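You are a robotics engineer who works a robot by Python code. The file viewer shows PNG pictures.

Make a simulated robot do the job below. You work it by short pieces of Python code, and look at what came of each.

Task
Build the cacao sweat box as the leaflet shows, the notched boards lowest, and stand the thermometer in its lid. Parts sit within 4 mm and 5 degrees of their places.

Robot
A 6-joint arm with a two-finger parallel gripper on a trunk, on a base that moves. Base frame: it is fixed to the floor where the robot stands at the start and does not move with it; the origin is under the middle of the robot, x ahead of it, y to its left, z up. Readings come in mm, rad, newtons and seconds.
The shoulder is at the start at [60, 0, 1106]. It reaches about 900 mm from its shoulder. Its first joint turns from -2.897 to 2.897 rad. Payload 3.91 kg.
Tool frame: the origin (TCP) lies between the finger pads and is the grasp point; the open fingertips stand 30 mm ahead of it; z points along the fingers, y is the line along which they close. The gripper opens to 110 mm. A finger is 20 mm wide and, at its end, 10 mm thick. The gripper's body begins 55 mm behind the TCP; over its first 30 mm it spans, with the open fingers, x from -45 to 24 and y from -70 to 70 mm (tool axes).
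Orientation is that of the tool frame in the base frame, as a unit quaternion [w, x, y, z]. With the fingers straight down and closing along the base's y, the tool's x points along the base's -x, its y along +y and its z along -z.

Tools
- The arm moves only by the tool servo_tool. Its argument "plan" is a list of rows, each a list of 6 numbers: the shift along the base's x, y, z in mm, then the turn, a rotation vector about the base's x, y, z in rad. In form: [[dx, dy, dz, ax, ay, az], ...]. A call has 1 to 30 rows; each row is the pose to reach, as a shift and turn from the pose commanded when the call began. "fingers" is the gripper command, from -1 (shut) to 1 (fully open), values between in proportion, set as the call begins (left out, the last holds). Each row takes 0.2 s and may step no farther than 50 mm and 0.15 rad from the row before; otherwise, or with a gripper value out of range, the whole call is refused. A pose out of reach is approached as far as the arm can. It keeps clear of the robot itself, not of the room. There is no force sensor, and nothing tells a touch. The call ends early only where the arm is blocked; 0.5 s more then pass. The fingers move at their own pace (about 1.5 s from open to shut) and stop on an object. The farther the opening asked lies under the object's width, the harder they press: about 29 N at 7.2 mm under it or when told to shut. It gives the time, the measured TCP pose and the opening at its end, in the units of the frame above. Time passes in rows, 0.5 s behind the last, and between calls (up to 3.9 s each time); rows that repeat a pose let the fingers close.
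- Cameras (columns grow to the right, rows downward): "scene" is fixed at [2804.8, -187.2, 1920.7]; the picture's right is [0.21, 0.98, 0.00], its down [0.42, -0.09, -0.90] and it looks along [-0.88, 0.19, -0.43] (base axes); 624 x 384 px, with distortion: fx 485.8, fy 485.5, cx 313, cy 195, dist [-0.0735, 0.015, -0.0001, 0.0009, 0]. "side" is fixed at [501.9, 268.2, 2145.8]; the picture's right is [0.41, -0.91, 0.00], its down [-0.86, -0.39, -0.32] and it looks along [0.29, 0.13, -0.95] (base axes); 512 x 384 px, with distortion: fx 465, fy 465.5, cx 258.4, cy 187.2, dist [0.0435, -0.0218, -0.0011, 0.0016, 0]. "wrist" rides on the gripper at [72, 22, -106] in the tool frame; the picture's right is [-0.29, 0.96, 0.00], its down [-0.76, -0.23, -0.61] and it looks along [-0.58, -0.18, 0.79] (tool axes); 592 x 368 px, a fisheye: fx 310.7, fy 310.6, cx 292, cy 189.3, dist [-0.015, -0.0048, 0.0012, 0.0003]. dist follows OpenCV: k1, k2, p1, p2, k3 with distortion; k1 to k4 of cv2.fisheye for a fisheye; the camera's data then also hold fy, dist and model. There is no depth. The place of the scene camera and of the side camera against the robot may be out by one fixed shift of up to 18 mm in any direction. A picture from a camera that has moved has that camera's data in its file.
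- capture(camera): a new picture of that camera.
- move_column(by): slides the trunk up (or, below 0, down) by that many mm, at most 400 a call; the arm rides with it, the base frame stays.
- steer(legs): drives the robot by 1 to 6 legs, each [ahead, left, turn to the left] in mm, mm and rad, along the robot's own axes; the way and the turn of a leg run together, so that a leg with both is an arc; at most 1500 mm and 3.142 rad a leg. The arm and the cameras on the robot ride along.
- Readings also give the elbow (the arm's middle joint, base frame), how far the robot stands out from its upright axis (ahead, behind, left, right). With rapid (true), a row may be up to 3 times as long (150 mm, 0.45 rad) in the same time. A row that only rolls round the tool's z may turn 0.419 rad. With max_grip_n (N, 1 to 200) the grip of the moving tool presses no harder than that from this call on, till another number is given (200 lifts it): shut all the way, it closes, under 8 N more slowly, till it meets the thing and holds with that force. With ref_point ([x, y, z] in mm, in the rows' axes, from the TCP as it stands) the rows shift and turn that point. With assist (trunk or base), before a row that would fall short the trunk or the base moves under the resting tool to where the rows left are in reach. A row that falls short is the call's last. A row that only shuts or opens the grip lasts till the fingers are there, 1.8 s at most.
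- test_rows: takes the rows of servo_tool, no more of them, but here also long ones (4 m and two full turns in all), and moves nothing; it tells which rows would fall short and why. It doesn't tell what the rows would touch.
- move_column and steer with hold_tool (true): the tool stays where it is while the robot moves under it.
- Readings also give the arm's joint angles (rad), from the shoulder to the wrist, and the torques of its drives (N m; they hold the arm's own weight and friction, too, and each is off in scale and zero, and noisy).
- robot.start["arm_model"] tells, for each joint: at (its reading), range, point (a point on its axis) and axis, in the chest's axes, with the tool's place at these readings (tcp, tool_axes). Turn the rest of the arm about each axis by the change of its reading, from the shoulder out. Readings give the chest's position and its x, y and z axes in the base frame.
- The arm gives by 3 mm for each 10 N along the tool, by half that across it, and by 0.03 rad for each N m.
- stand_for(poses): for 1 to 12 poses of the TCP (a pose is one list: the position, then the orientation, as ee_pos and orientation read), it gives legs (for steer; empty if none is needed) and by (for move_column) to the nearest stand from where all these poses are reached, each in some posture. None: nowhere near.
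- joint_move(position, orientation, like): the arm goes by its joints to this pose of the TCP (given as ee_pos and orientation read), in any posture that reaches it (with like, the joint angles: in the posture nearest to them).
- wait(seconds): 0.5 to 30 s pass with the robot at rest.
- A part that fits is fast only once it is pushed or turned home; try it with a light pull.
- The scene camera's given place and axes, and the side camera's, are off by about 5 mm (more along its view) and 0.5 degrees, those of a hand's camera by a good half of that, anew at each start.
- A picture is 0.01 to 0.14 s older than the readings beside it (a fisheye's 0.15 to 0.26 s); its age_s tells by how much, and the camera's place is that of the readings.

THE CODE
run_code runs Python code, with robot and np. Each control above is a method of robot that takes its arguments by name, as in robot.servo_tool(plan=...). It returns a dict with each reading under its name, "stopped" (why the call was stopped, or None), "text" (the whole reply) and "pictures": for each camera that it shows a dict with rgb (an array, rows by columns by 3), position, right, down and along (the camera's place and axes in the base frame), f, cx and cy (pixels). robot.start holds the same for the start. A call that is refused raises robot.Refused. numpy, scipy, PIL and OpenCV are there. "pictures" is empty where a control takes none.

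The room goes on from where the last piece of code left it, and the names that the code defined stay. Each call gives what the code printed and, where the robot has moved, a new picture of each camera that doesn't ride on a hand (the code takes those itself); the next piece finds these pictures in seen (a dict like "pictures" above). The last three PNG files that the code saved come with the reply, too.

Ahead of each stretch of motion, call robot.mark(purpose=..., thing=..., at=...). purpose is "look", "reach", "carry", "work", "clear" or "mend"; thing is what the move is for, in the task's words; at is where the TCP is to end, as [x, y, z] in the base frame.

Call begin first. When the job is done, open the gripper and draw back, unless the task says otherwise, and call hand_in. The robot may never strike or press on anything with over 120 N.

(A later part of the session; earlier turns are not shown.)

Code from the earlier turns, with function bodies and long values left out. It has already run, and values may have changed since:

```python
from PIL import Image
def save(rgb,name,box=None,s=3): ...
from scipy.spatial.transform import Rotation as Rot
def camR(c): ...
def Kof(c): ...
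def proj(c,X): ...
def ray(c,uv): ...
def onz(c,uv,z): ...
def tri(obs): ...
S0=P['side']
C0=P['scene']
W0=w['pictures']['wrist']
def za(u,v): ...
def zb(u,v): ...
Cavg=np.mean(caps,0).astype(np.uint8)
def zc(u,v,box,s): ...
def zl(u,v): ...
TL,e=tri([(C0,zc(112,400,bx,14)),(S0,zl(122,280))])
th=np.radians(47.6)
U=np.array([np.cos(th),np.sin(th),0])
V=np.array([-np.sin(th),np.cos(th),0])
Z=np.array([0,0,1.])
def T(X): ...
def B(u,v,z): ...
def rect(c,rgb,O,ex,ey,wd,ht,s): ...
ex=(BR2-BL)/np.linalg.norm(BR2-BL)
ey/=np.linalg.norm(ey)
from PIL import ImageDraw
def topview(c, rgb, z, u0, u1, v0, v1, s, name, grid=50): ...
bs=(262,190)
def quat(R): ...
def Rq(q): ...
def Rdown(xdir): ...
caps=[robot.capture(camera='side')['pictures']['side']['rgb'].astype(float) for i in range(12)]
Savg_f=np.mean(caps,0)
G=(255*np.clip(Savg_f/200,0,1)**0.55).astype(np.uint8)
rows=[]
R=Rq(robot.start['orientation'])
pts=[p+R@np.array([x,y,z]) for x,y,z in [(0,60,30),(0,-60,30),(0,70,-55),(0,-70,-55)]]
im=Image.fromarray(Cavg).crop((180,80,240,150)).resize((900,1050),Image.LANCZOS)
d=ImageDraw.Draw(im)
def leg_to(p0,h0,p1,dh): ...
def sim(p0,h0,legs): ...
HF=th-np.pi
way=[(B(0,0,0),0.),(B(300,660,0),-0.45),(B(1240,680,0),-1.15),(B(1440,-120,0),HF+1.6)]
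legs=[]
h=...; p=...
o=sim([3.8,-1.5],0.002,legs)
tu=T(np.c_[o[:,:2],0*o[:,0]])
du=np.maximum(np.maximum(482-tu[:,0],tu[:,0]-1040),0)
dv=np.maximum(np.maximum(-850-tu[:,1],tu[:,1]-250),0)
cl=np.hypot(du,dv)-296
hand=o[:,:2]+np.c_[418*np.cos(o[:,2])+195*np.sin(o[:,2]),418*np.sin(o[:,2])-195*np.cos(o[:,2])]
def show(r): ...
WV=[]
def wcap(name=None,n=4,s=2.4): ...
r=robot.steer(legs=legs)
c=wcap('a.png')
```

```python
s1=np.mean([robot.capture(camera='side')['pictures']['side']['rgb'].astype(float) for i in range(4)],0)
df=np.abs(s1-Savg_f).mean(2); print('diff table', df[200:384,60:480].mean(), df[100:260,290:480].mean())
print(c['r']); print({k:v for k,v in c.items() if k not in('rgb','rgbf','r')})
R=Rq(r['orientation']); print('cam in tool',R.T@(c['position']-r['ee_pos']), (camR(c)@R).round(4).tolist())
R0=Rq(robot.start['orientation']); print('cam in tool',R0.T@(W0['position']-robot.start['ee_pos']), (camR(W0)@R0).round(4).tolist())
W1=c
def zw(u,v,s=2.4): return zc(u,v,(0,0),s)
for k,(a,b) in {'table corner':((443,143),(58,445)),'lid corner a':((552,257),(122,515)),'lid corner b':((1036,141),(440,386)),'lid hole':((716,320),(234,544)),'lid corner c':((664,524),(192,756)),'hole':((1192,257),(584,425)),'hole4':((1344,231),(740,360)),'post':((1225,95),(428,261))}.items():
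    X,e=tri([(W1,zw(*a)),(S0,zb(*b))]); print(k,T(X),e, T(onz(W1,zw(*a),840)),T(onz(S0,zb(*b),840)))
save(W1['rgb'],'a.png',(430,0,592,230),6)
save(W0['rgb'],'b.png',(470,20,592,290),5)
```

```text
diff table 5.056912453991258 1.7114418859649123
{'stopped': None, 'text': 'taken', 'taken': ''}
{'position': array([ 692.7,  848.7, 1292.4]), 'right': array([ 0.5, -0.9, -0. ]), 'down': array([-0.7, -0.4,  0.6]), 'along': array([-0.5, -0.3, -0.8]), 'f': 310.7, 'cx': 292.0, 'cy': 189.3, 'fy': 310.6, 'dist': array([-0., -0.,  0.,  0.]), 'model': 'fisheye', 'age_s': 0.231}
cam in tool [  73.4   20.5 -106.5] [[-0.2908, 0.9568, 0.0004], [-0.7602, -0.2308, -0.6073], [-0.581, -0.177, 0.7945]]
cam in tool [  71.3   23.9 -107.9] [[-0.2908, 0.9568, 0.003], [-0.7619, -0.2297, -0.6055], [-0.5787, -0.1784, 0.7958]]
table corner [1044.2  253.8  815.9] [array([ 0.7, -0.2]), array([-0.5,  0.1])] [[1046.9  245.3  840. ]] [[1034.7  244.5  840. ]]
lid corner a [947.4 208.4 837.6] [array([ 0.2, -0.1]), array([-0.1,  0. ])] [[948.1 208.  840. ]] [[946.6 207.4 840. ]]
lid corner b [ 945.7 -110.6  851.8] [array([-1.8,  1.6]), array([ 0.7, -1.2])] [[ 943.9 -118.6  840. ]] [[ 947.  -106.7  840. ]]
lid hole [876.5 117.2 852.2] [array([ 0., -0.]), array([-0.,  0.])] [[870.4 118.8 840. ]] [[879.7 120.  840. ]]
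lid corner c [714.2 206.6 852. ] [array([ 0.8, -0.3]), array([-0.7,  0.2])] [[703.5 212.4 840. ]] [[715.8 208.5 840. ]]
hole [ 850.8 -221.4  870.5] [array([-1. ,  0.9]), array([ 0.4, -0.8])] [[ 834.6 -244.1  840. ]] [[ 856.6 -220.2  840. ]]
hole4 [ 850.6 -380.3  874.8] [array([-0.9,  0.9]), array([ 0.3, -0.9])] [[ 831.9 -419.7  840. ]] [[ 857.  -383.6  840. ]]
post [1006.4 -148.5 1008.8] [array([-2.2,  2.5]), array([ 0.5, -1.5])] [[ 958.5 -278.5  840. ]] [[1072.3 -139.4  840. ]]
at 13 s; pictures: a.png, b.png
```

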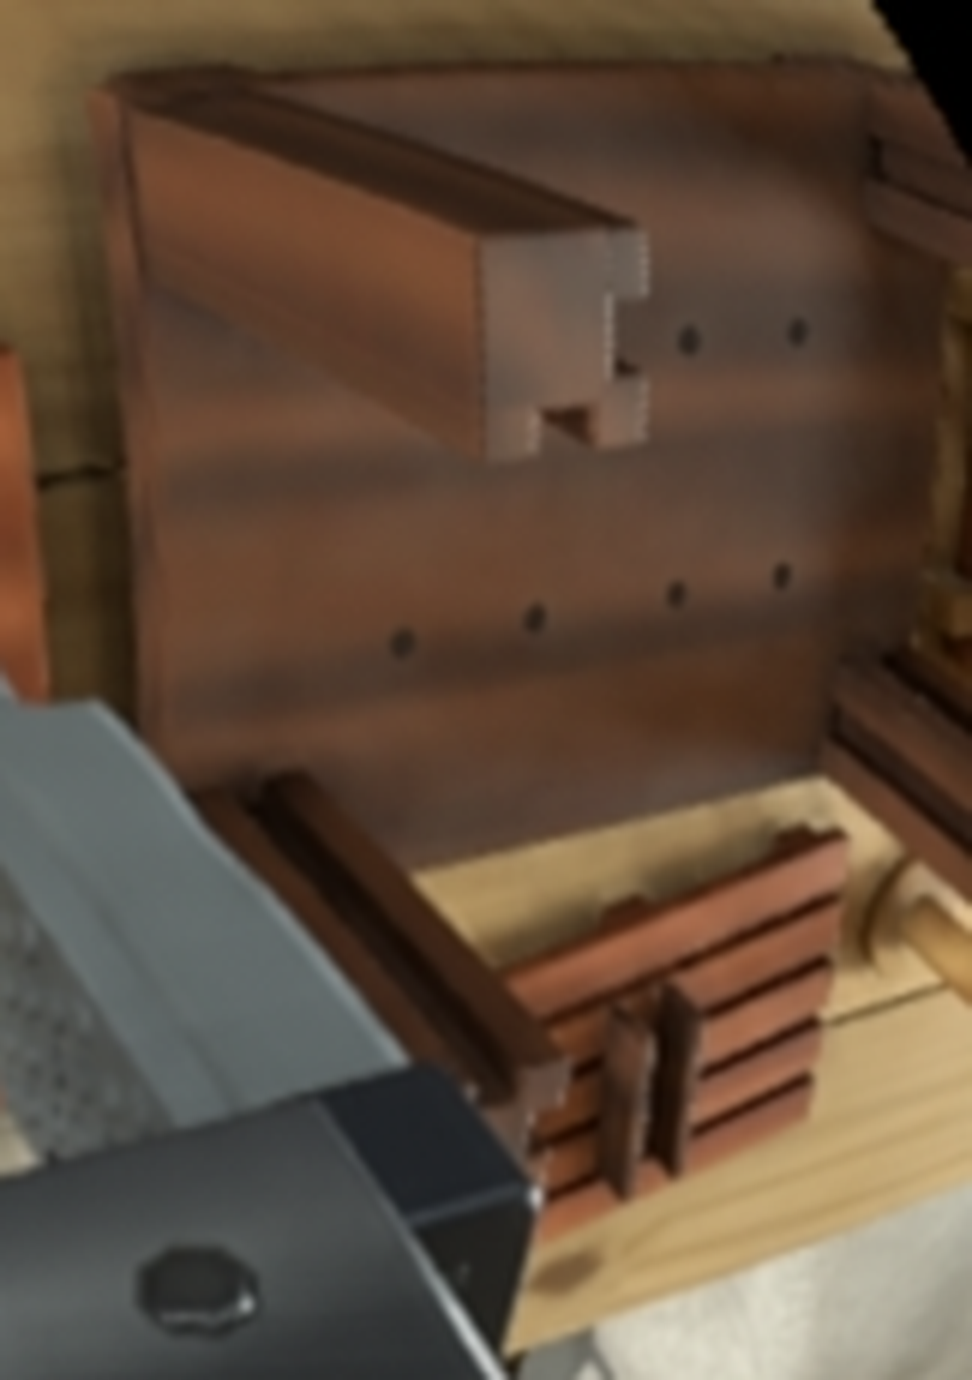

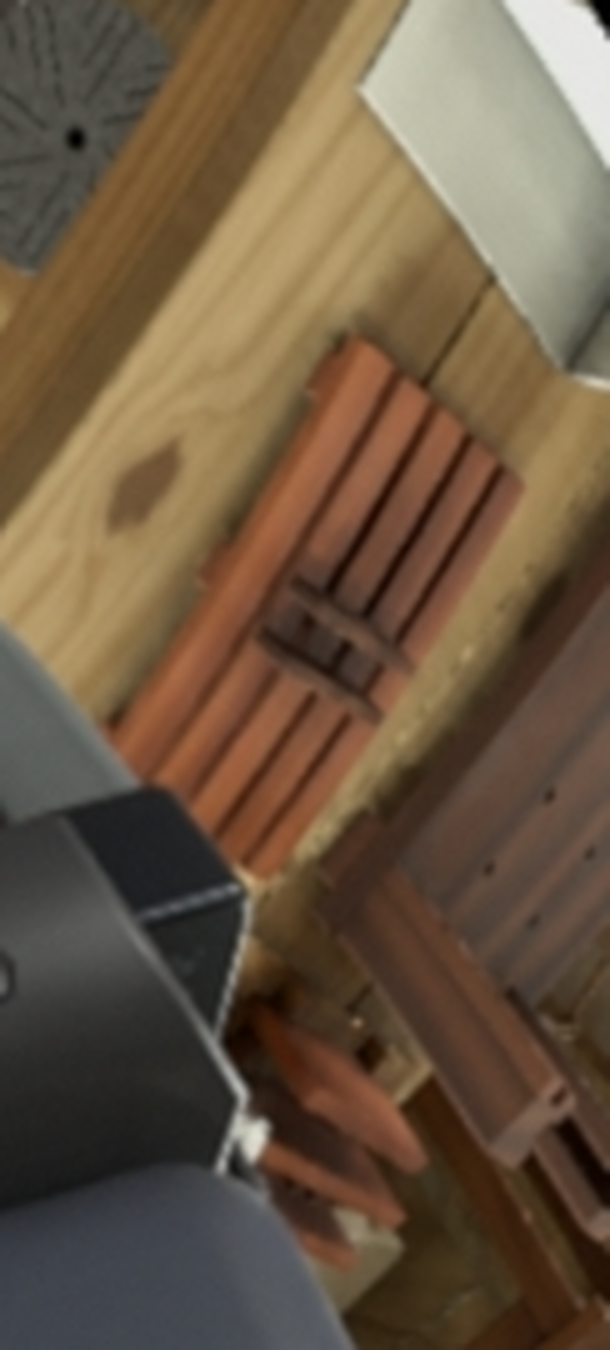

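```python
from scipy.spatial.transform import Slerp
TB=np.array([U,V,Z])   # base -> table axes
def Rt(yaw=0,tilt=0,roll=0):
    # tool orientation in table axes; yaw 0: tool x=+u, z down. tilt>0: fingers lean to the tool's -x
    R=np.array([[1,0,0],[0,-1,0],[0,0,-1.]])
    return Rot.from_euler('z',yaw,degrees=True).as_matrix()@R@Rot.from_euler('y',-tilt,degrees=True).as_matrix()@Rot.from_euler('x',roll,degrees=True).as_matrix()
CMD={}
LOG=[]
def rebase(r):
    CMD['p']=T(r['ee_pos']); CMD['R']=TB@Rq(r['orientation']); CMD['r']=r
rebase(r)
def path_rows(wps,vmax=48,wmax=0.14,blend=40,acc=18,endv=None):
    ps=[CMD['p']]+[np.array(w[0],float) for w in wps]; Rs=[CMD['R']]
    for w in wps: Rs.append(w[1] if len(w)>1 and w[1] is not None else Rs[-1])
    # dense samples, cost in rows
    Pd=[ps[0]];Qd=[Rs[0]];Vd=[vmax]
    for i in range(1,len(ps)):
        d=np.linalg.norm(ps[i]-ps[i-1]); rv=Rot.from_matrix(Rs[i]@Rs[i-1].T).as_rotvec()
        L=max(d,np.linalg.norm(rv)/wmax*48); n=max(int(np.ceil(L)),1)
        vm=wps[i-1][2] if len(wps[i-1])>2 else vmax
        for k in range(1,n+1):
            Pd.append(ps[i-1]+(ps[i]-ps[i-1])*k/n); Qd.append(Rot.from_rotvec(rv*k/n).as_matrix()@Rs[i-1]); Vd.append(vm)
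    Pd=np.array(Pd); N=len(Pd)-1; Vd=np.array(Vd,float)
    if blend>0 and len(ps)>2:
        h=int(blend/2); Ps=Pd.copy()
        for i in range(N+1):
            m=min(h,i,N-i); Ps[i]=Pd[i-m:i+m+1].mean(0)
        Pd=Ps
    v=Vd.copy(); v[0]=min(v[0],acc*0.7); v[-1]=min(v[-1],endv or acc*0.5)
    for i in range(1,N+1): v[i]=min(v[i],np.sqrt(v[i-1]**2+2*acc))
    for i in range(N-1,-1,-1): v[i]=min(v[i],np.sqrt(v[i+1]**2+2*acc))
    t=np.r_[0,np.cumsum(2/(v[1:]+v[:-1]))]; n=max(int(np.ceil(t[-1])),1)
    out=[]
    for k in range(1,n+1):
        s=np.interp(t[-1]*k/n,t,np.arange(N+1)); i=min(int(s),N-1); f=s-i
        Rr=Rot.from_rotvec(Rot.from_matrix(Qd[i+1]@Qd[i].T).as_rotvec()*f).as_matrix()@Qd[i]
        out.append((Pd[i]*(1-f)+Pd[i+1]*f,Rr))
    return out
def rows_of(poses):
    return [[float(x) for x in np.r_[TB.T@(p-CMD['p']),TB.T@Rot.from_matrix(R@CMD['R'].T).as_rotvec()]] for p,R in poses]
def go(wps,fingers=None,test=False,quiet=False,**kw):
    extra={k:kw.pop(k) for k in list(kw) if k in('max_grip_n','assist')}
    poses=path_rows(wps,**kw)
    if test:
        rw=rows_of(poses); idx=np.unique(np.linspace(0,len(rw)-1,min(30,len(rw))).round().astype(int))
        t=robot.test_rows(plan=[rw[i] for i in idx]); print(len(rw),'rows:',t['text']); return t
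    while poses:
        ch=poses[:30]; poses=poses[30:]
        a=dict(plan=rows_of(ch),**extra)
        if fingers is not None: a['fingers']=float(fingers)
        r=robot.servo_tool(**a)
        CMD['p'],CMD['R']=ch[-1]; CMD['r']=r
        LOG.append((CMD['p'].copy(),CMD['R'].copy(),{k:v for k,v in r.items() if k!='pictures'}))
        if r['stopped'] or 'short' in r['text']:
            print('!!',r['text']); break
    if not quiet:
        show(r); print('   read-cmd',T(r['ee_pos'])-CMD['p'],np.degrees(Rot.from_matrix(TB@Rq(r['orientation'])@CMD['R'].T).as_rotvec()).round(2).tolist())
    return r
def mark(purpose,thing,p): robot.mark(purpose=purpose,thing=thing,at=[float(x) for x in B(*p)])
CMD['R']=Rt(-0.2)
print(Rt(0,37)[:,2].round(2).tolist())
go([((730,70,1085),Rt(0,36))],test=True)
```

```text
[-0.6, 0.0, -0.8]
9 rows: every row is in reach
at 13 s; pictures: scene, side
```

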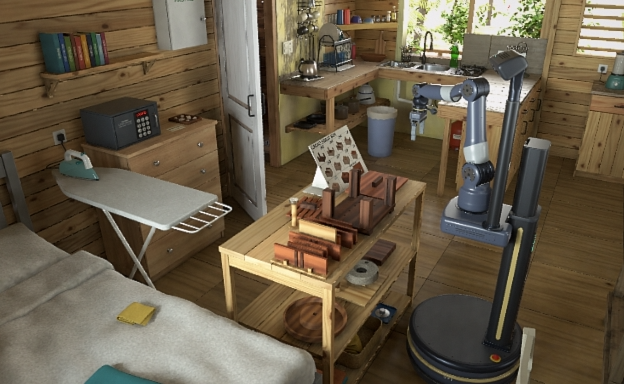

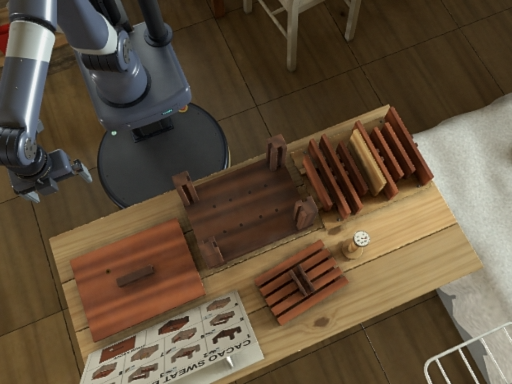

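```python
mark('look','the leaflet',(730,70,1085))
r=go([((730,70,1085),Rt(0,36))])
robot.wait(seconds=0.5)
W2=wcap('a.png')
Image.fromarray(rect(W2,W2['rgb'],TL+np.array([0,0,10])-10*ex-10*ey,ex,ey,440,320,3.2)).save('b.png')
R=Rq(r['orientation']); print('cam in tool',R.T@(W2['position']-r['ee_pos']), (camR(W2)@R).round(4).tolist())
```

```text
t 15.7 stop None tcp [ 729.5   70.3 1083.4] yaw 0.05 tilt(u,v) -33.60 0.03 gap 110.0 base [1436.3 -113.9] -2.314
   j [0.335, 0.813, 0.0, 1.054, 0.304, 0.698, -0.511] tq [0.04, -19.19, -0.44, -7.14, 0.28, -0.49, -0.06] trunk [-546.0, 44.0]
   read-cmd [-0.5  0.3 -1.6] [0.05, -0.1, 0.02]
cam in tool [  73.    21.5 -110. ] [[-0.2901, 0.957, 0.0009], [-0.7597, -0.2297, -0.6083], [-0.5819, -0.1772, 0.7937]]
at 16 s; pictures: scene, side, a.png, b.png
```

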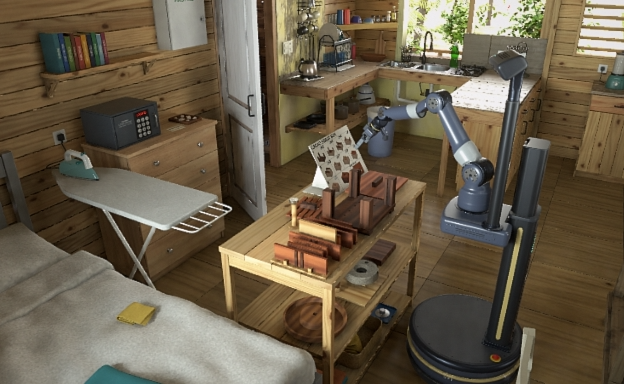

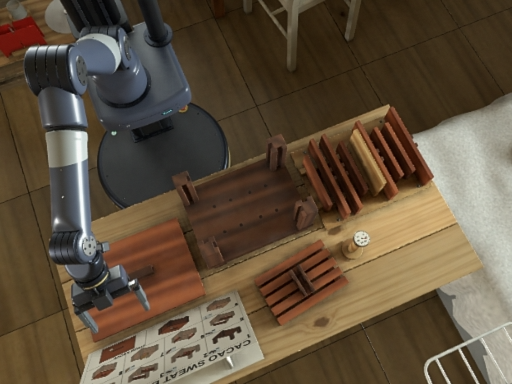

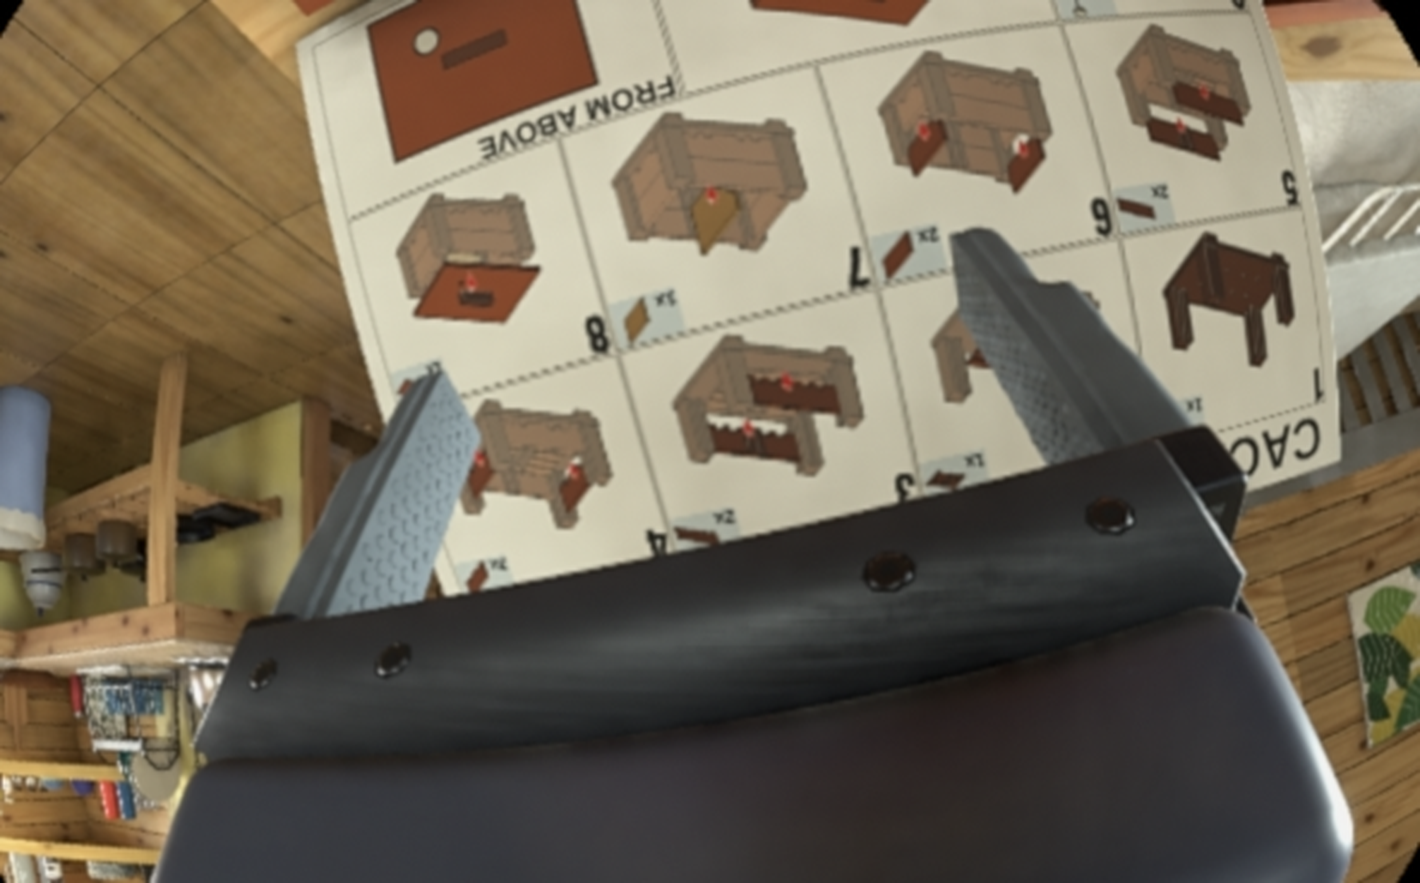

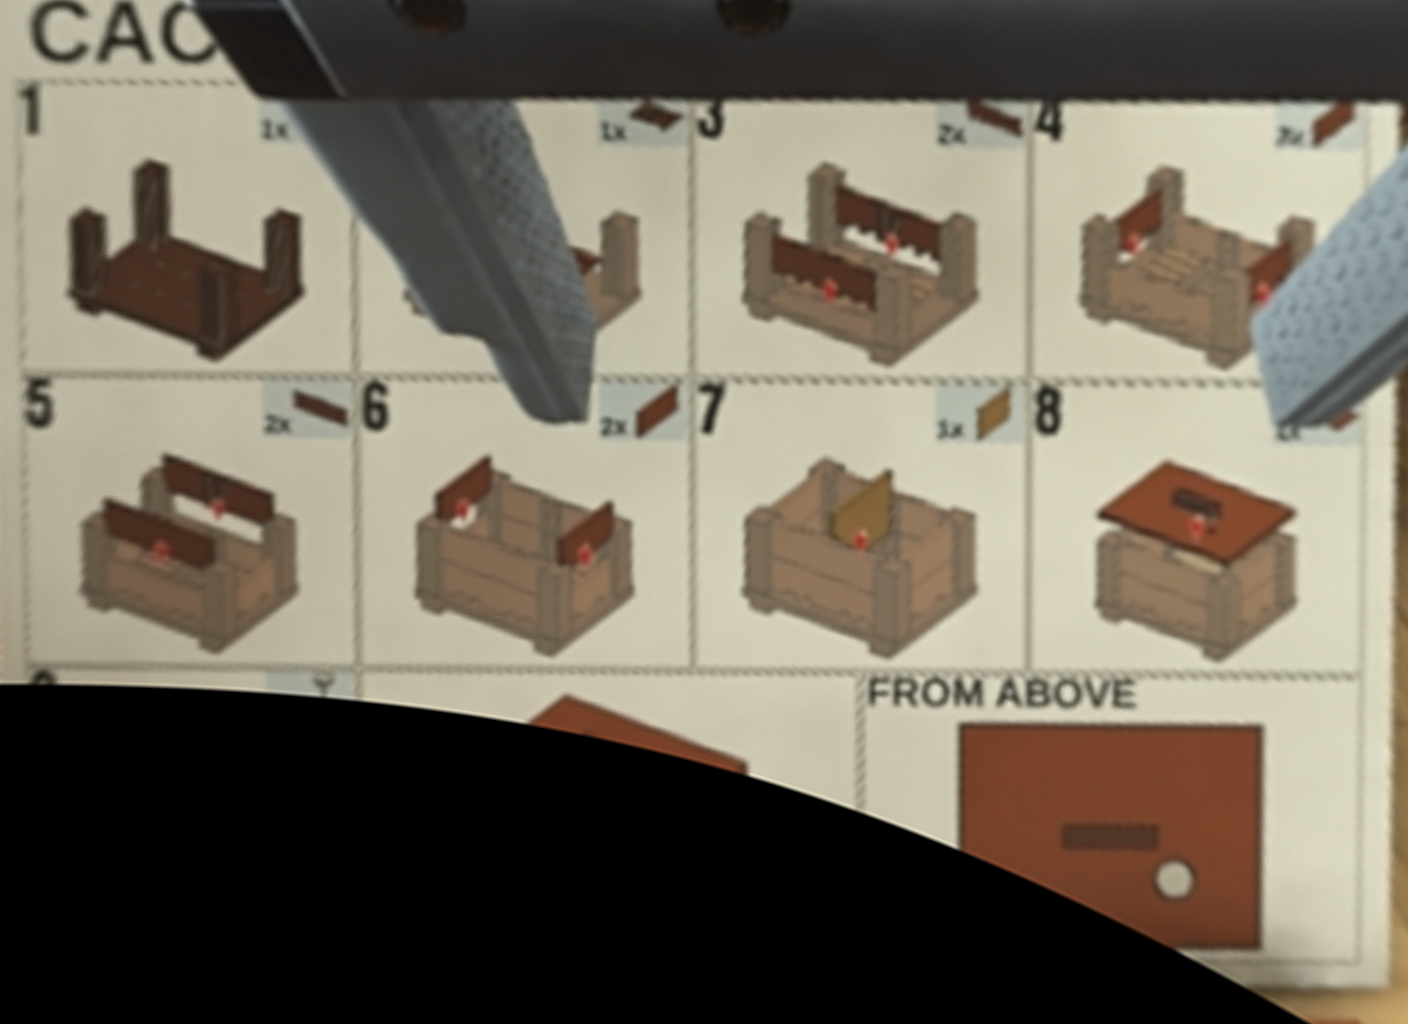

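```python
A=rect(W2,W2['rgb'],TL+np.array([0,0,10])-10*ex-10*ey,ex,ey,440,320,6.4)
Image.fromarray(A[180:760,1380:2740]).save('a.png')
Image.fromarray(A[760:1340,720:2060]).save('b.png')
```

```text
at 16 s; pictures: a.png, b.png
```

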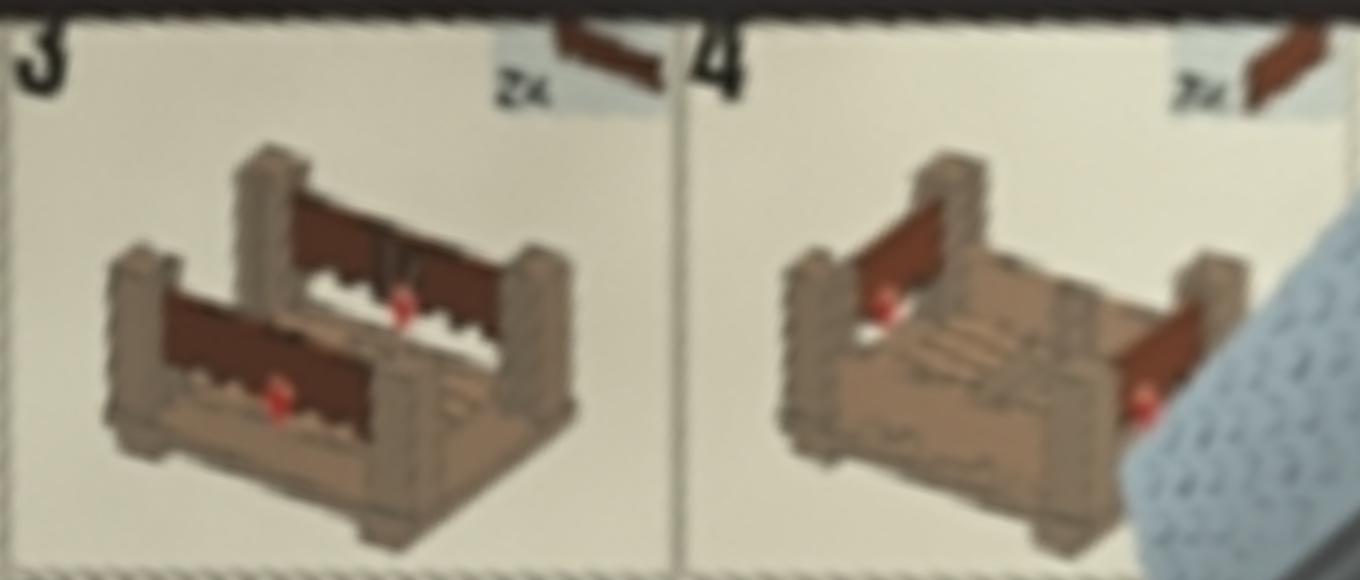

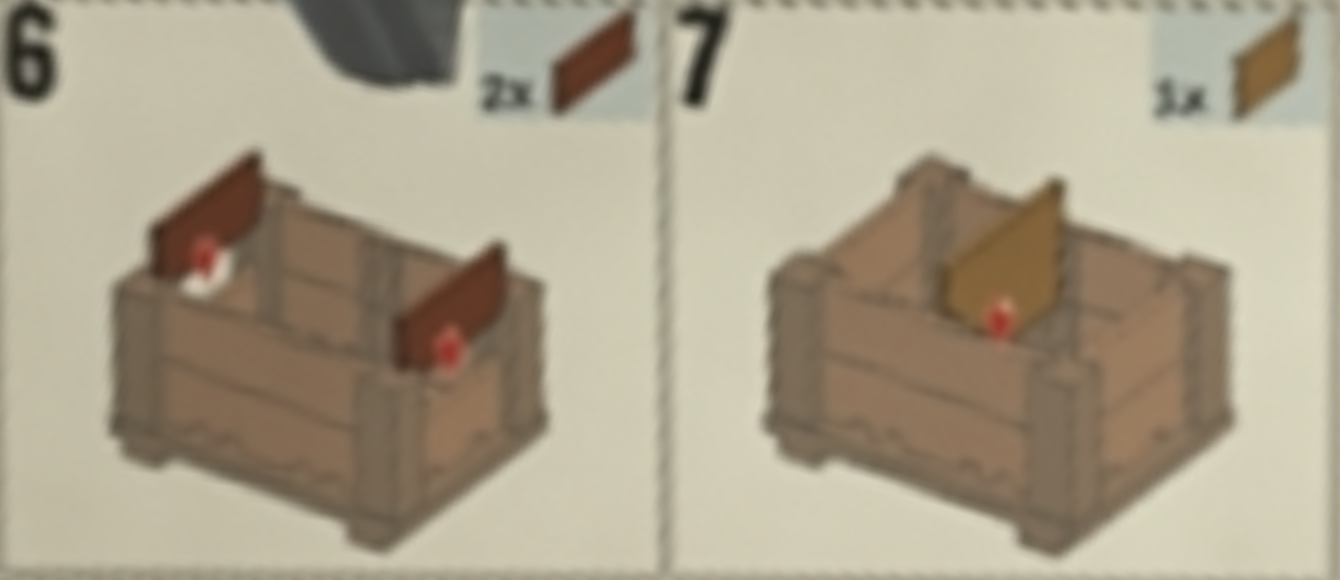

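```python
rb=[1053.0,984.5]; h=-2.315
leg=leg_to(rb,h,B(1380,-385,0),HF-h); print(leg)
mark('reach','the grate',(674,-201,1085))
r=robot.steer(legs=[leg]); show(r); print(r['text'][-200:])
rebase(r)
W3=wcap('a.png')
R=Rq(r['orientation']); print('cam in tool',R.T@(W3['position']-r['ee_pos']), (camR(W3)@R).round(4).tolist())
Cf=np.mean([robot.capture(camera='scene')['pictures']['scene']['rgb'].astype(float) for i in range(12)],0)
GC=(255*np.clip(Cf/200,0,1)**0.55).astype(np.uint8)
save(GC,'b.png',(265,215,365,285),14)
G0=(255*np.clip(W0['rgb']/200,0,1)**0.6).astype(np.uint8)
save(G0,'c.png',(505,205,575,285),14)
```

```text
[56.48213408227055, 271.37618114092624, 0.004184070359507519]
t 18.2 stop None tcp [ 674.1 -199.5 1083.6] yaw 0.07 tilt(u,v) -33.68 0.07 gap 110.0 base [1384.3 -381.5] -2.314
   j [0.337, 0.812, 0.0, 1.056, 0.304, 0.698, -0.513] tq [-1.42, -19.07, -0.56, -7.44, 0.31, -0.49, -0.02] trunk [-546.0, 44.0]
: [1215.2, 765.0, -2.314]
stands out: [732.0, 296.0, 296.0, 296.0]
chest position: [1213.5, 759.8, 1104.1]
chest axes: [[-0.6739, -0.7389, -0.0009], [0.7389, -0.6739, 0.0006], [-0.0011, -0.0003, 1.0]]
cam in tool [  72.7   21.7 -109.1] [[-0.2885, 0.9575, 0.0001], [-0.7621, -0.2296, -0.6054], [-0.5796, -0.1747, 0.7959]]
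at 18 s; pictures: scene, side, a.png, b.png, c.png
```

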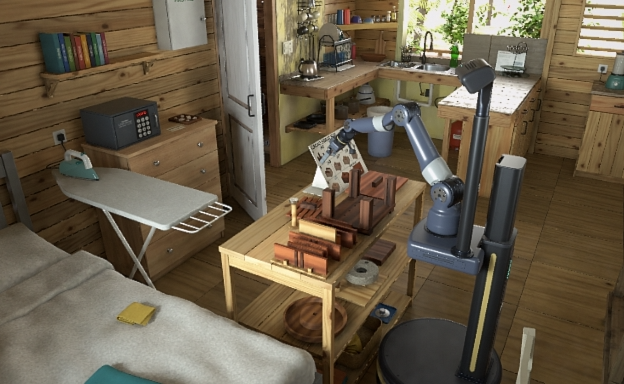

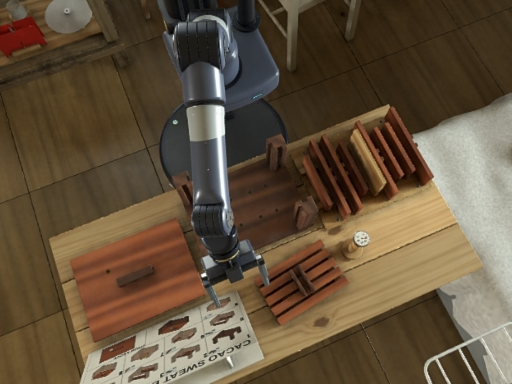

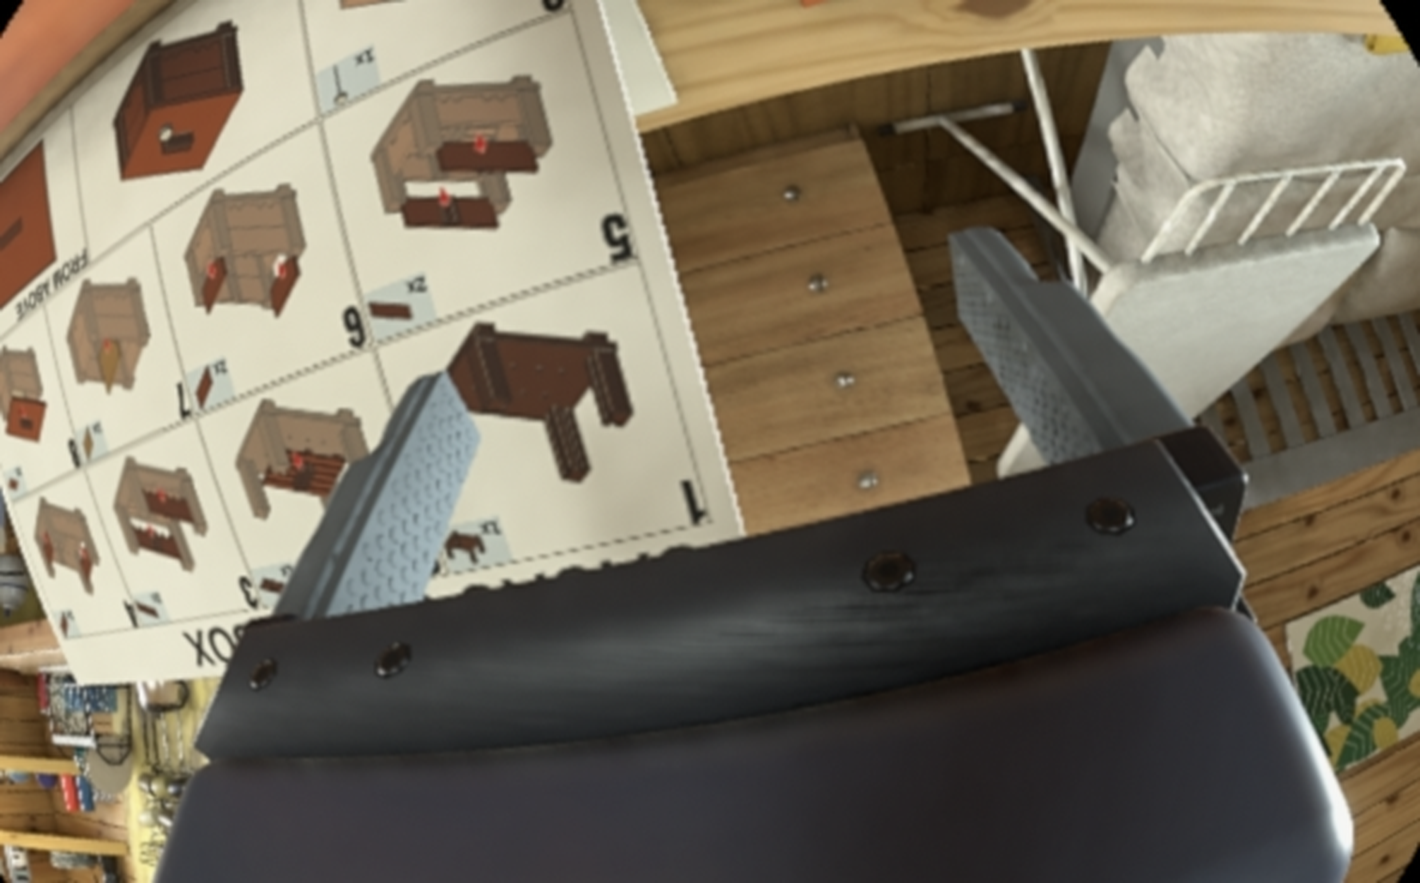

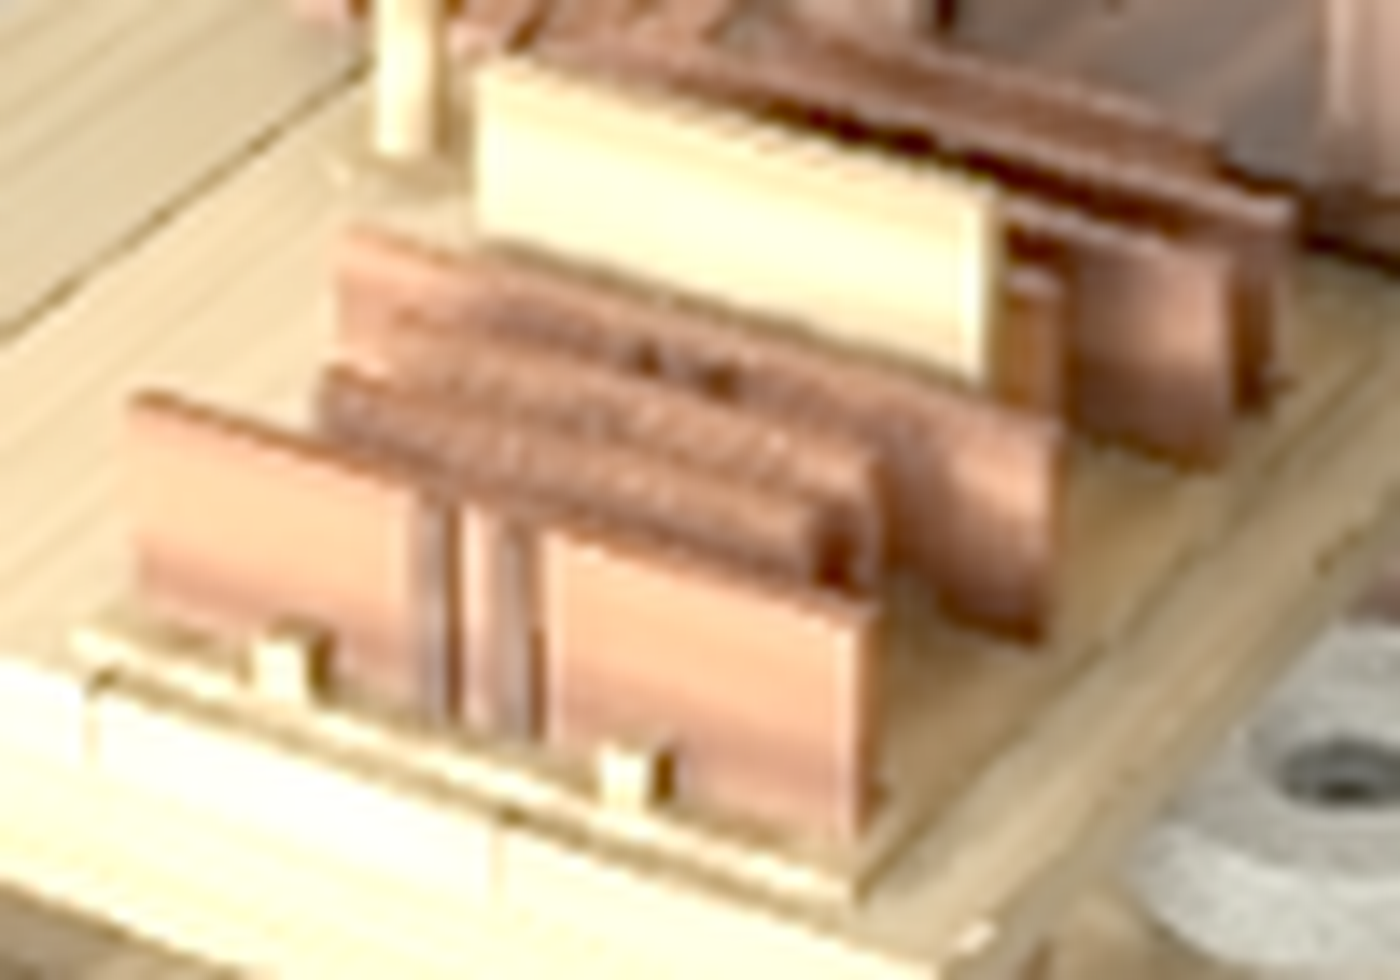

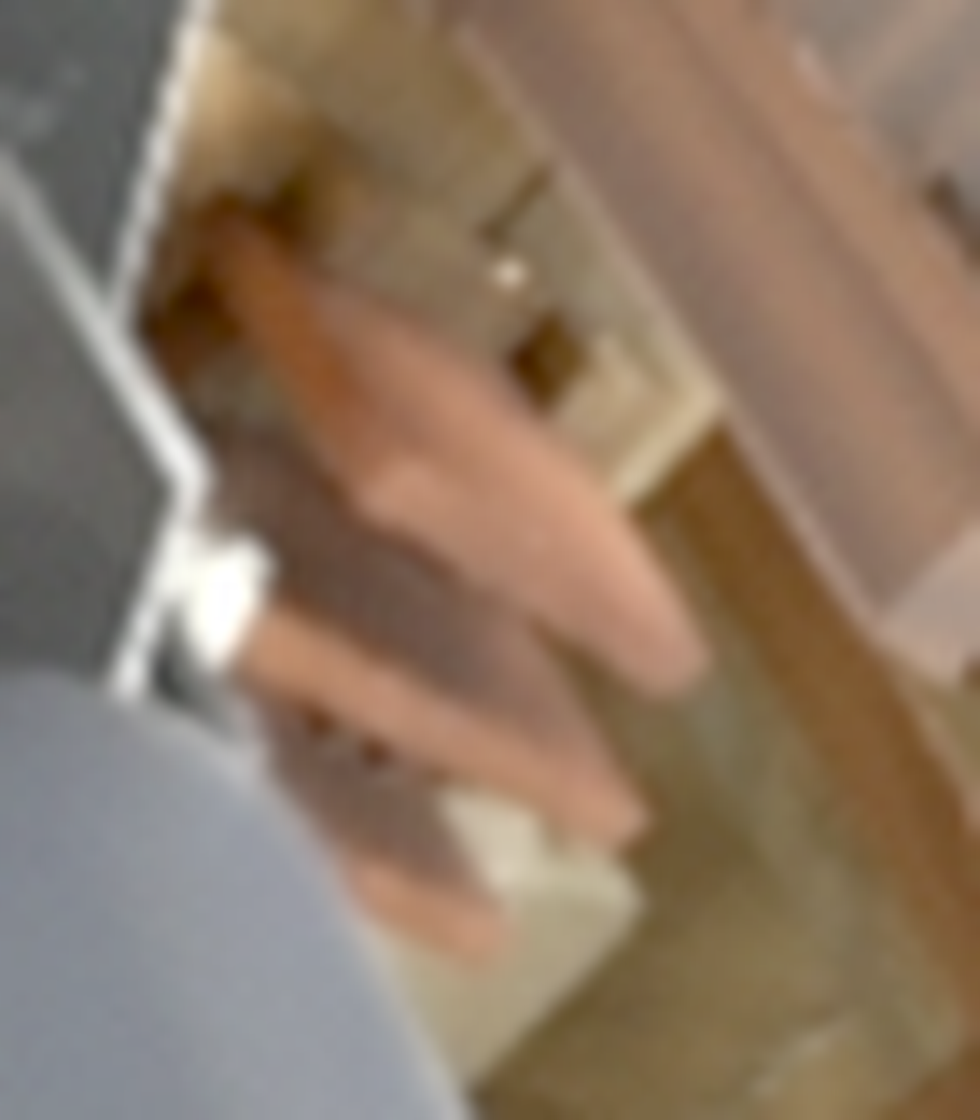

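```python
def fg(mm): return mm/55-1
CMD['R']=Rt(0.05,36.05)
go([((655,-360,1000),Rt(7.2)),((648,-362,870),Rt(7.2))],test=True)
mark('reach','the grate',(660,-360,1000))
r=go([((660,-360,1000),Rt(7.2))],fingers=fg(64))
W4=wcap('a.png')
R=Rq(r['orientation']); print('cam in tool',R.T@(W4['position']-r['ee_pos']), (camR(W4)@R).round(4).tolist())
```

```text
9 rows: every row is in reach
t 20.0 stop None tcp [ 659.3 -362.2 1000.7] yaw 7.07 tilt(u,v) 0.15 0.07 gap 63.4 base [1384.3 -381.5] -2.314
   j [0.035, 1.196, 0.0, 0.464, -0.002, 1.484, -0.157] tq [-0.18, -22.95, -0.42, -7.22, 0.11, 0.05, -0.09] trunk [-546.0, 44.0]
   read-cmd [-0.7 -2.2  0.7] [0.07, -0.15, -0.13]
cam in tool [  73.6   20.4 -106.8] [[-0.2916, 0.9566, 0.0018], [-0.7601, -0.2305, -0.6076], [-0.5808, -0.1785, 0.7943]]
at 20 s; pictures: scene, side, a.png
```

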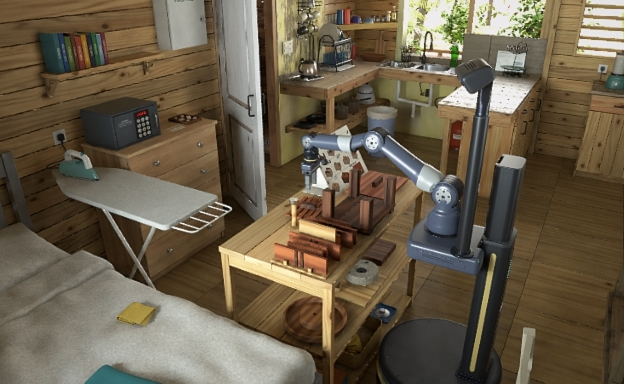

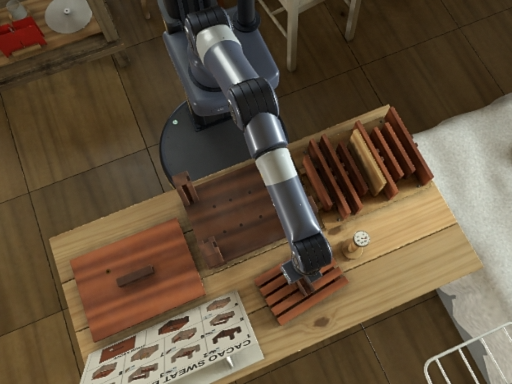

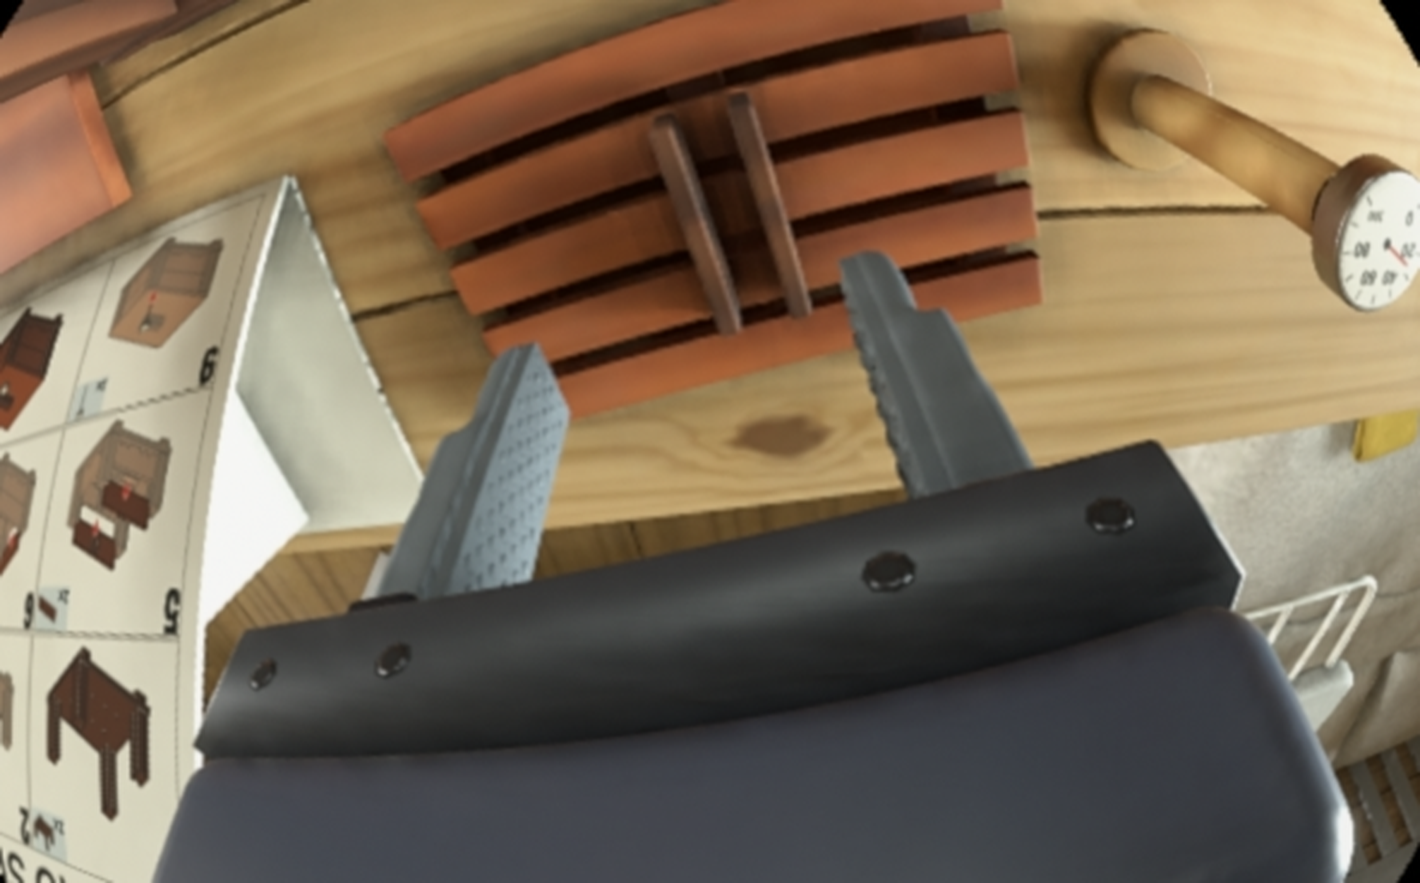

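```python
from scipy.optimize import least_squares
def tcam(c):
    d=dict(c); d['position']=T(c['position']); R=camR(c)@TB.T; d['right'],d['down'],d['along']=R; return d
def mkcam(c,p,R):
    d={k:c[k] for k in('f','fy','cx','cy','dist','model')}; d['position']=p; d['right'],d['down'],d['along']=R; return d
HE_R0=np.array([[-0.2904,0.9569,0.0012],[-0.7608,-0.2301,-0.6068],[-0.5804,-0.1772,0.7948]]); u_,s_,vt_=np.linalg.svd(HE_R0); HE_R0=u_@vt_
HE_p0=np.array([72.7,21.7,-107.5])
def toolpose(c,r):
    # mean of the two readings of the tool pose (table axes)
    R1=TB@Rq(r['orientation']); p1=T(r['ee_pos']); t=tcam(c)
    R2=camR(t).T@HE_R0; R=Rot.from_matrix([R1,R2]).mean().as_matrix(); p2=t['position']-R@HE_p0
    return (p1+p2)/2,R
reads={'W0':(W0,robot.start),'W1':(W1,{'ee_pos':[628.0,808.4,1185.9],'orientation':[0.0,0.915,0.403,0.0]}),'W2':(W2,LOG[0][2]),'W4':(W4,LOG[1][2])}
VW={k:dict(c=c,tp=toolpose(c,r)) for k,(c,r) in reads.items()}
t=tcam(W3); R3=camR(t).T@HE_R0; VW['W3']=dict(c=W3,tp=(t['position']-R3@HE_p0,R3))
z2=lambda u,v: zc(u,v,(0,0),2); z1c=lambda u,v: zc(u,v,(430,0),6); z0c=lambda u,v: zc(u,v,(470,20),5)
OBS={
'g++':{'W4':zw(385,133),'S':zb(675,573),'W0':z0c(525,483)},
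'g+-':{'W1':z1c(848,835),'S':zb(872,449)},
'g--':{'W4':zw(1042,301),'S':zb(957,572),'W1':z1c(810,1112),'C':zc(288,300,bs,12)},
'g-+':{'S':zb(750,706),'W0':z0c(360,337)},
'knot':{'W4':zw(782,435),'S':zb(874,695),'W0':z0c(147,485),'W1':z1c(567,1273),'W2':zw(1322,46),'C':zc(310,187,bs,12)},
'dial':{'W4':zw(1387,244),'S':zb(995,445),'C':zc(383,112,bs,12)},
'foot':{'W3':zw(676,102),'S':zb(703,805),'W0':z0c(358,90)},
'lid--':{'W4':zw(103,208),'S':zb(526,611)},
'lid++':{'W1':zw(552,257),'S':zb(122,515),'C':za(1040,343)},
'lid+-':{'W1':zw(1036,141),'S':zb(440,386)},
'lid-+':{'W1':zw(664,524),'S':zb(192,756)},
'lidhole':{'W1':zw(716,320),'S':zb(234,544)},
'tab++':{'W1':zw(443,143),'S':zb(58,445),'C':za(1130,365)},
'tab--':{'S':zb(1360,530),'C':za(95,685)},
'tab+-':{'S':zb(1078,43),'C':za(665,872)},
'h-1':{'W1':z1c(402,643),'S':zb(584,425)},
'h-2':{'W1':z1c(535,618),'S':zb(633,405),'W0':z0c(549,795)},
'h-3':{'W1':z1c(676,594),'S':zb(692,380),'W0':z0c(489,868)},
'h-4':{'W1':z1c(782,575),'S':zb(740,360)},
'h+3':{'W1':z1c(689,340),'S':zb(659,307),'W0':z0c(534,920)},
'h+4':{'W1':z1c(797,331),'S':zb(707,288)},
'post++':{'W1':z1c(480,235),'S':zb(428,261)},
'ribL+':{'W4':zw(665,120),'S':zb(783,543),'W1':z1c(643,1018)},
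'ribR+':{'W4':zw(738,97),'S':zb(810,529),'W1':z1c(698,1010)},
'ribL-':{'W4':zw(731,330),'S':zb(829,617),'W1':z1c(631,1195)},
'ribR-':{'W4':zw(802,313),'S':zb(852,603),'W1':z1c(685,1172)},
'leafBL':{'W4':zw(284,177),'S':zb(621,601)},
'leafBR':{'W1':zw(645,533),'W2':zw(298,45),'S':zb(178,792)},
}
names=list(OBS); wv=list(VW)
ST,CT=tcam(S0),tcam(C0)
def dcam(c0,x): return mkcam(c0,c0['position']+x[:3],camR(c0)@Rot.from_rotvec(x[3:]*1e-3).as_matrix().T)
def wristcam(tp,he,x=np.zeros(6)):
    R=Rot.from_rotvec(x[3:]*1e-3).as_matrix()@tp[1]; p=tp[0]+x[:3]
    return mkcam(W1,p+R@(HE_p0+he[:3]),HE_R0@Rot.from_rotvec(he[3:]*1e-3).as_matrix().T@R.T)
def cams(x):
    d={'S':dcam(ST,x[6:12]),'C':dcam(CT,x[12:18])}
    for i,k in enumerate(wv): d[k]=wristcam(VW[k]['tp'],x[:6],x[18+6*i:24+6*i])
    return d
n0=18+6*len(wv)
sig=np.r_[[2]*3,[4]*3,[12]*3,[7]*3,[12]*3,[7]*3,([0.9]*3+[1.5]*3)*len(wv)]
cm=cams(np.zeros(n0)); X0=np.array([tri([(cm[k],uv) for k,uv in OBS[n].items()])[0] for n in names])
def res(x):
    cm=cams(x); X=x[n0:].reshape(-1,3); out=[x[:n0]/sig]
    for i,n in enumerate(names):
        for k,uv in OBS[n].items(): out.append((proj(cm[k],X[i])[0]-uv)/0.5)
    return np.concatenate(out)
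sol=least_squares(res,np.r_[np.zeros(n0),X0.ravel()],loss='soft_l1',f_scale=1.5); x=sol.x
print(x[:n0].reshape(-1,6)); cm=cams(x); XP=dict(zip(names,x[n0:].reshape(-1,3)))
for n in names: print(n,XP[n],{k:(proj(cm[k],XP[n])[0]-uv).round(1).tolist() for k,uv in OBS[n].items()})
xBA=x.copy()
save(W4['rgb'],'a.png',(190,90,400,230),6)
save(W1['rgb'],'b.png',(140,80,470,230),4)
```

```text
[[ -2.6  -2.9  -2.3  10.6  -1.9  -7.6]
 [ -1.   -0.6  20.7   3.6   0.4  -4.9]
 [-15.9 -10.2   9.6   2.3   4.   -6.8]
 [  0.4  -0.3  -0.1  -0.5   0.   34.9]
 [  0.3   0.3   0.2   0.2  -0.4  -2.7]
 [  0.5  -0.2  -0.4  -0.   -0.5   0.2]
 [ -4.    2.5   0.5   1.    1.    0. ]
 [  0.1  -1.4  -0.3  -0.7  -0.2   0.5]]
g++ [ 695.1 -237.6  841.6] {'W4': [-0.1, 0.1], 'S': [-1.9, 0.5], 'W0': [-4.2, 2.3]}
g+- [ 726.6 -462.7  850. ] {'W1': [-0.2, 0.1], 'S': [0.1, -0.3]}
g-- [ 588.6 -482.9  852.1] {'W4': [-0.0, -0.3], 'S': [0.2, 0.6], 'W1': [0.2, 0.7], 'C': [0.3, 0.1]}
g-+ [ 557.5 -254.5  845.5] {'S': [-1.2, 0.8], 'W0': [-0.3, 0.8]}
knot [ 523.2 -367.8  834.6] {'W4': [-1.3, 0.7], 'S': [0.1, -0.5], 'W0': [-2.6, 3.1], 'W1': [-0.1, -0.4], 'W2': [0.1, -0.2], 'C': [0.1, 0.5]}
dial [ 667.3 -534.4  978.4] {'W4': [0.0, -0.1], 'S': [0.3, 0.5], 'C': [0.1, -0.4]}
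foot [ 496.3 -181.5  833.9] {'W3': [0.4, -0.3], 'S': [-1.2, 1.3], 'W0': [0.2, 0.2]}
lid-- [ 714.6 -103.9  868. ] {'W4': [0.1, 0.1], 'S': [-0.1, -0.2]}
lid++ [948.5 210.2 858.6] {'W1': [-0.1, 0.1], 'S': [0.1, -0.2], 'C': [-0.1, 0.3]}
lid+- [ 947.1 -105.   858.4] {'W1': [-0.1, 0.1], 'S': [0.2, -0.3]}
lid-+ [715.9 211.3 863.9] {'W1': [0.0, -0.0], 'S': [-0.0, 0.0]}
lidhole [878.3 121.8 866.7] {'W1': [0.1, -0.1], 'S': [-0.2, 0.1]}
tab++ [1042.4  254.1  840.5] {'W1': [0.2, -0.2], 'S': [-0.1, 0.4], 'C': [0.3, -0.5]}
tab-- [ 477.8 -851.6  833.8] {'S': [-0.1, -0.0], 'C': [-0.2, -0.0]}
tab+- [1036.7 -854.2  838.4] {'S': [-0.3, -0.2], 'C': [-0.6, 0.0]}
h-1 [ 851.6 -217.   872.7] {'W1': [0.1, -0.1], 'S': [-0.1, 0.1]}
h-2 [ 849.9 -272.1  868.1] {'W1': [0.5, -0.5], 'S': [1.7, 0.2], 'W0': [8.6, -11.0]}
h-3 [ 849.1 -334.9  866.6] {'W1': [0.8, -0.6], 'S': [2.3, 0.5], 'W0': [5.2, -8.0]}
h-4 [ 851.4 -379.1  871.6] {'W1': [0.0, -0.0], 'S': [-0.0, 0.1]}
h+3 [ 929.6 -338.4  862.6] {'W1': [0.6, -0.6], 'S': [3.4, 0.4], 'W0': [2.6, -6.5]}
h+4 [ 931.8 -379.8  870.4] {'W1': [-0.0, 0.0], 'S': [0.0, -0.1]}
post++ [1008.6 -143.9 1012.5] {'W1': [0.0, -0.0], 'S': [-0.0, 0.1]}
ribL+ [ 679.3 -346.   864.2] {'W4': [0.1, -0.1], 'S': [-0.0, -0.9], 'W1': [-1.2, 0.9]}
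ribR+ [ 684.3 -370.7  871.2] {'W4': [0.2, 0.3], 'S': [-1.5, -1.8], 'W1': [-0.2, -0.1]}
ribL- [ 601.1 -355.9  872.2] {'W4': [0.0, 0.1], 'S': [0.2, -0.8], 'W1': [-0.6, 0.1]}
ribR- [ 605.  -382.   873.4] {'W4': [-0.0, -0.0], 'S': [0.7, -1.4], 'W1': [-1.0, 0.4]}
leafBL [ 691.3 -186.5  841.7] {'W4': [0.1, 0.1], 'S': [-0.2, -0.2]}
leafBR [694.2 236.5 845.8] {'W1': [-0.1, 0.2], 'W2': [-0.0, -0.1], 'S': [0.1, 0.0]}
at 20 s; pictures: a.png, b.png
```

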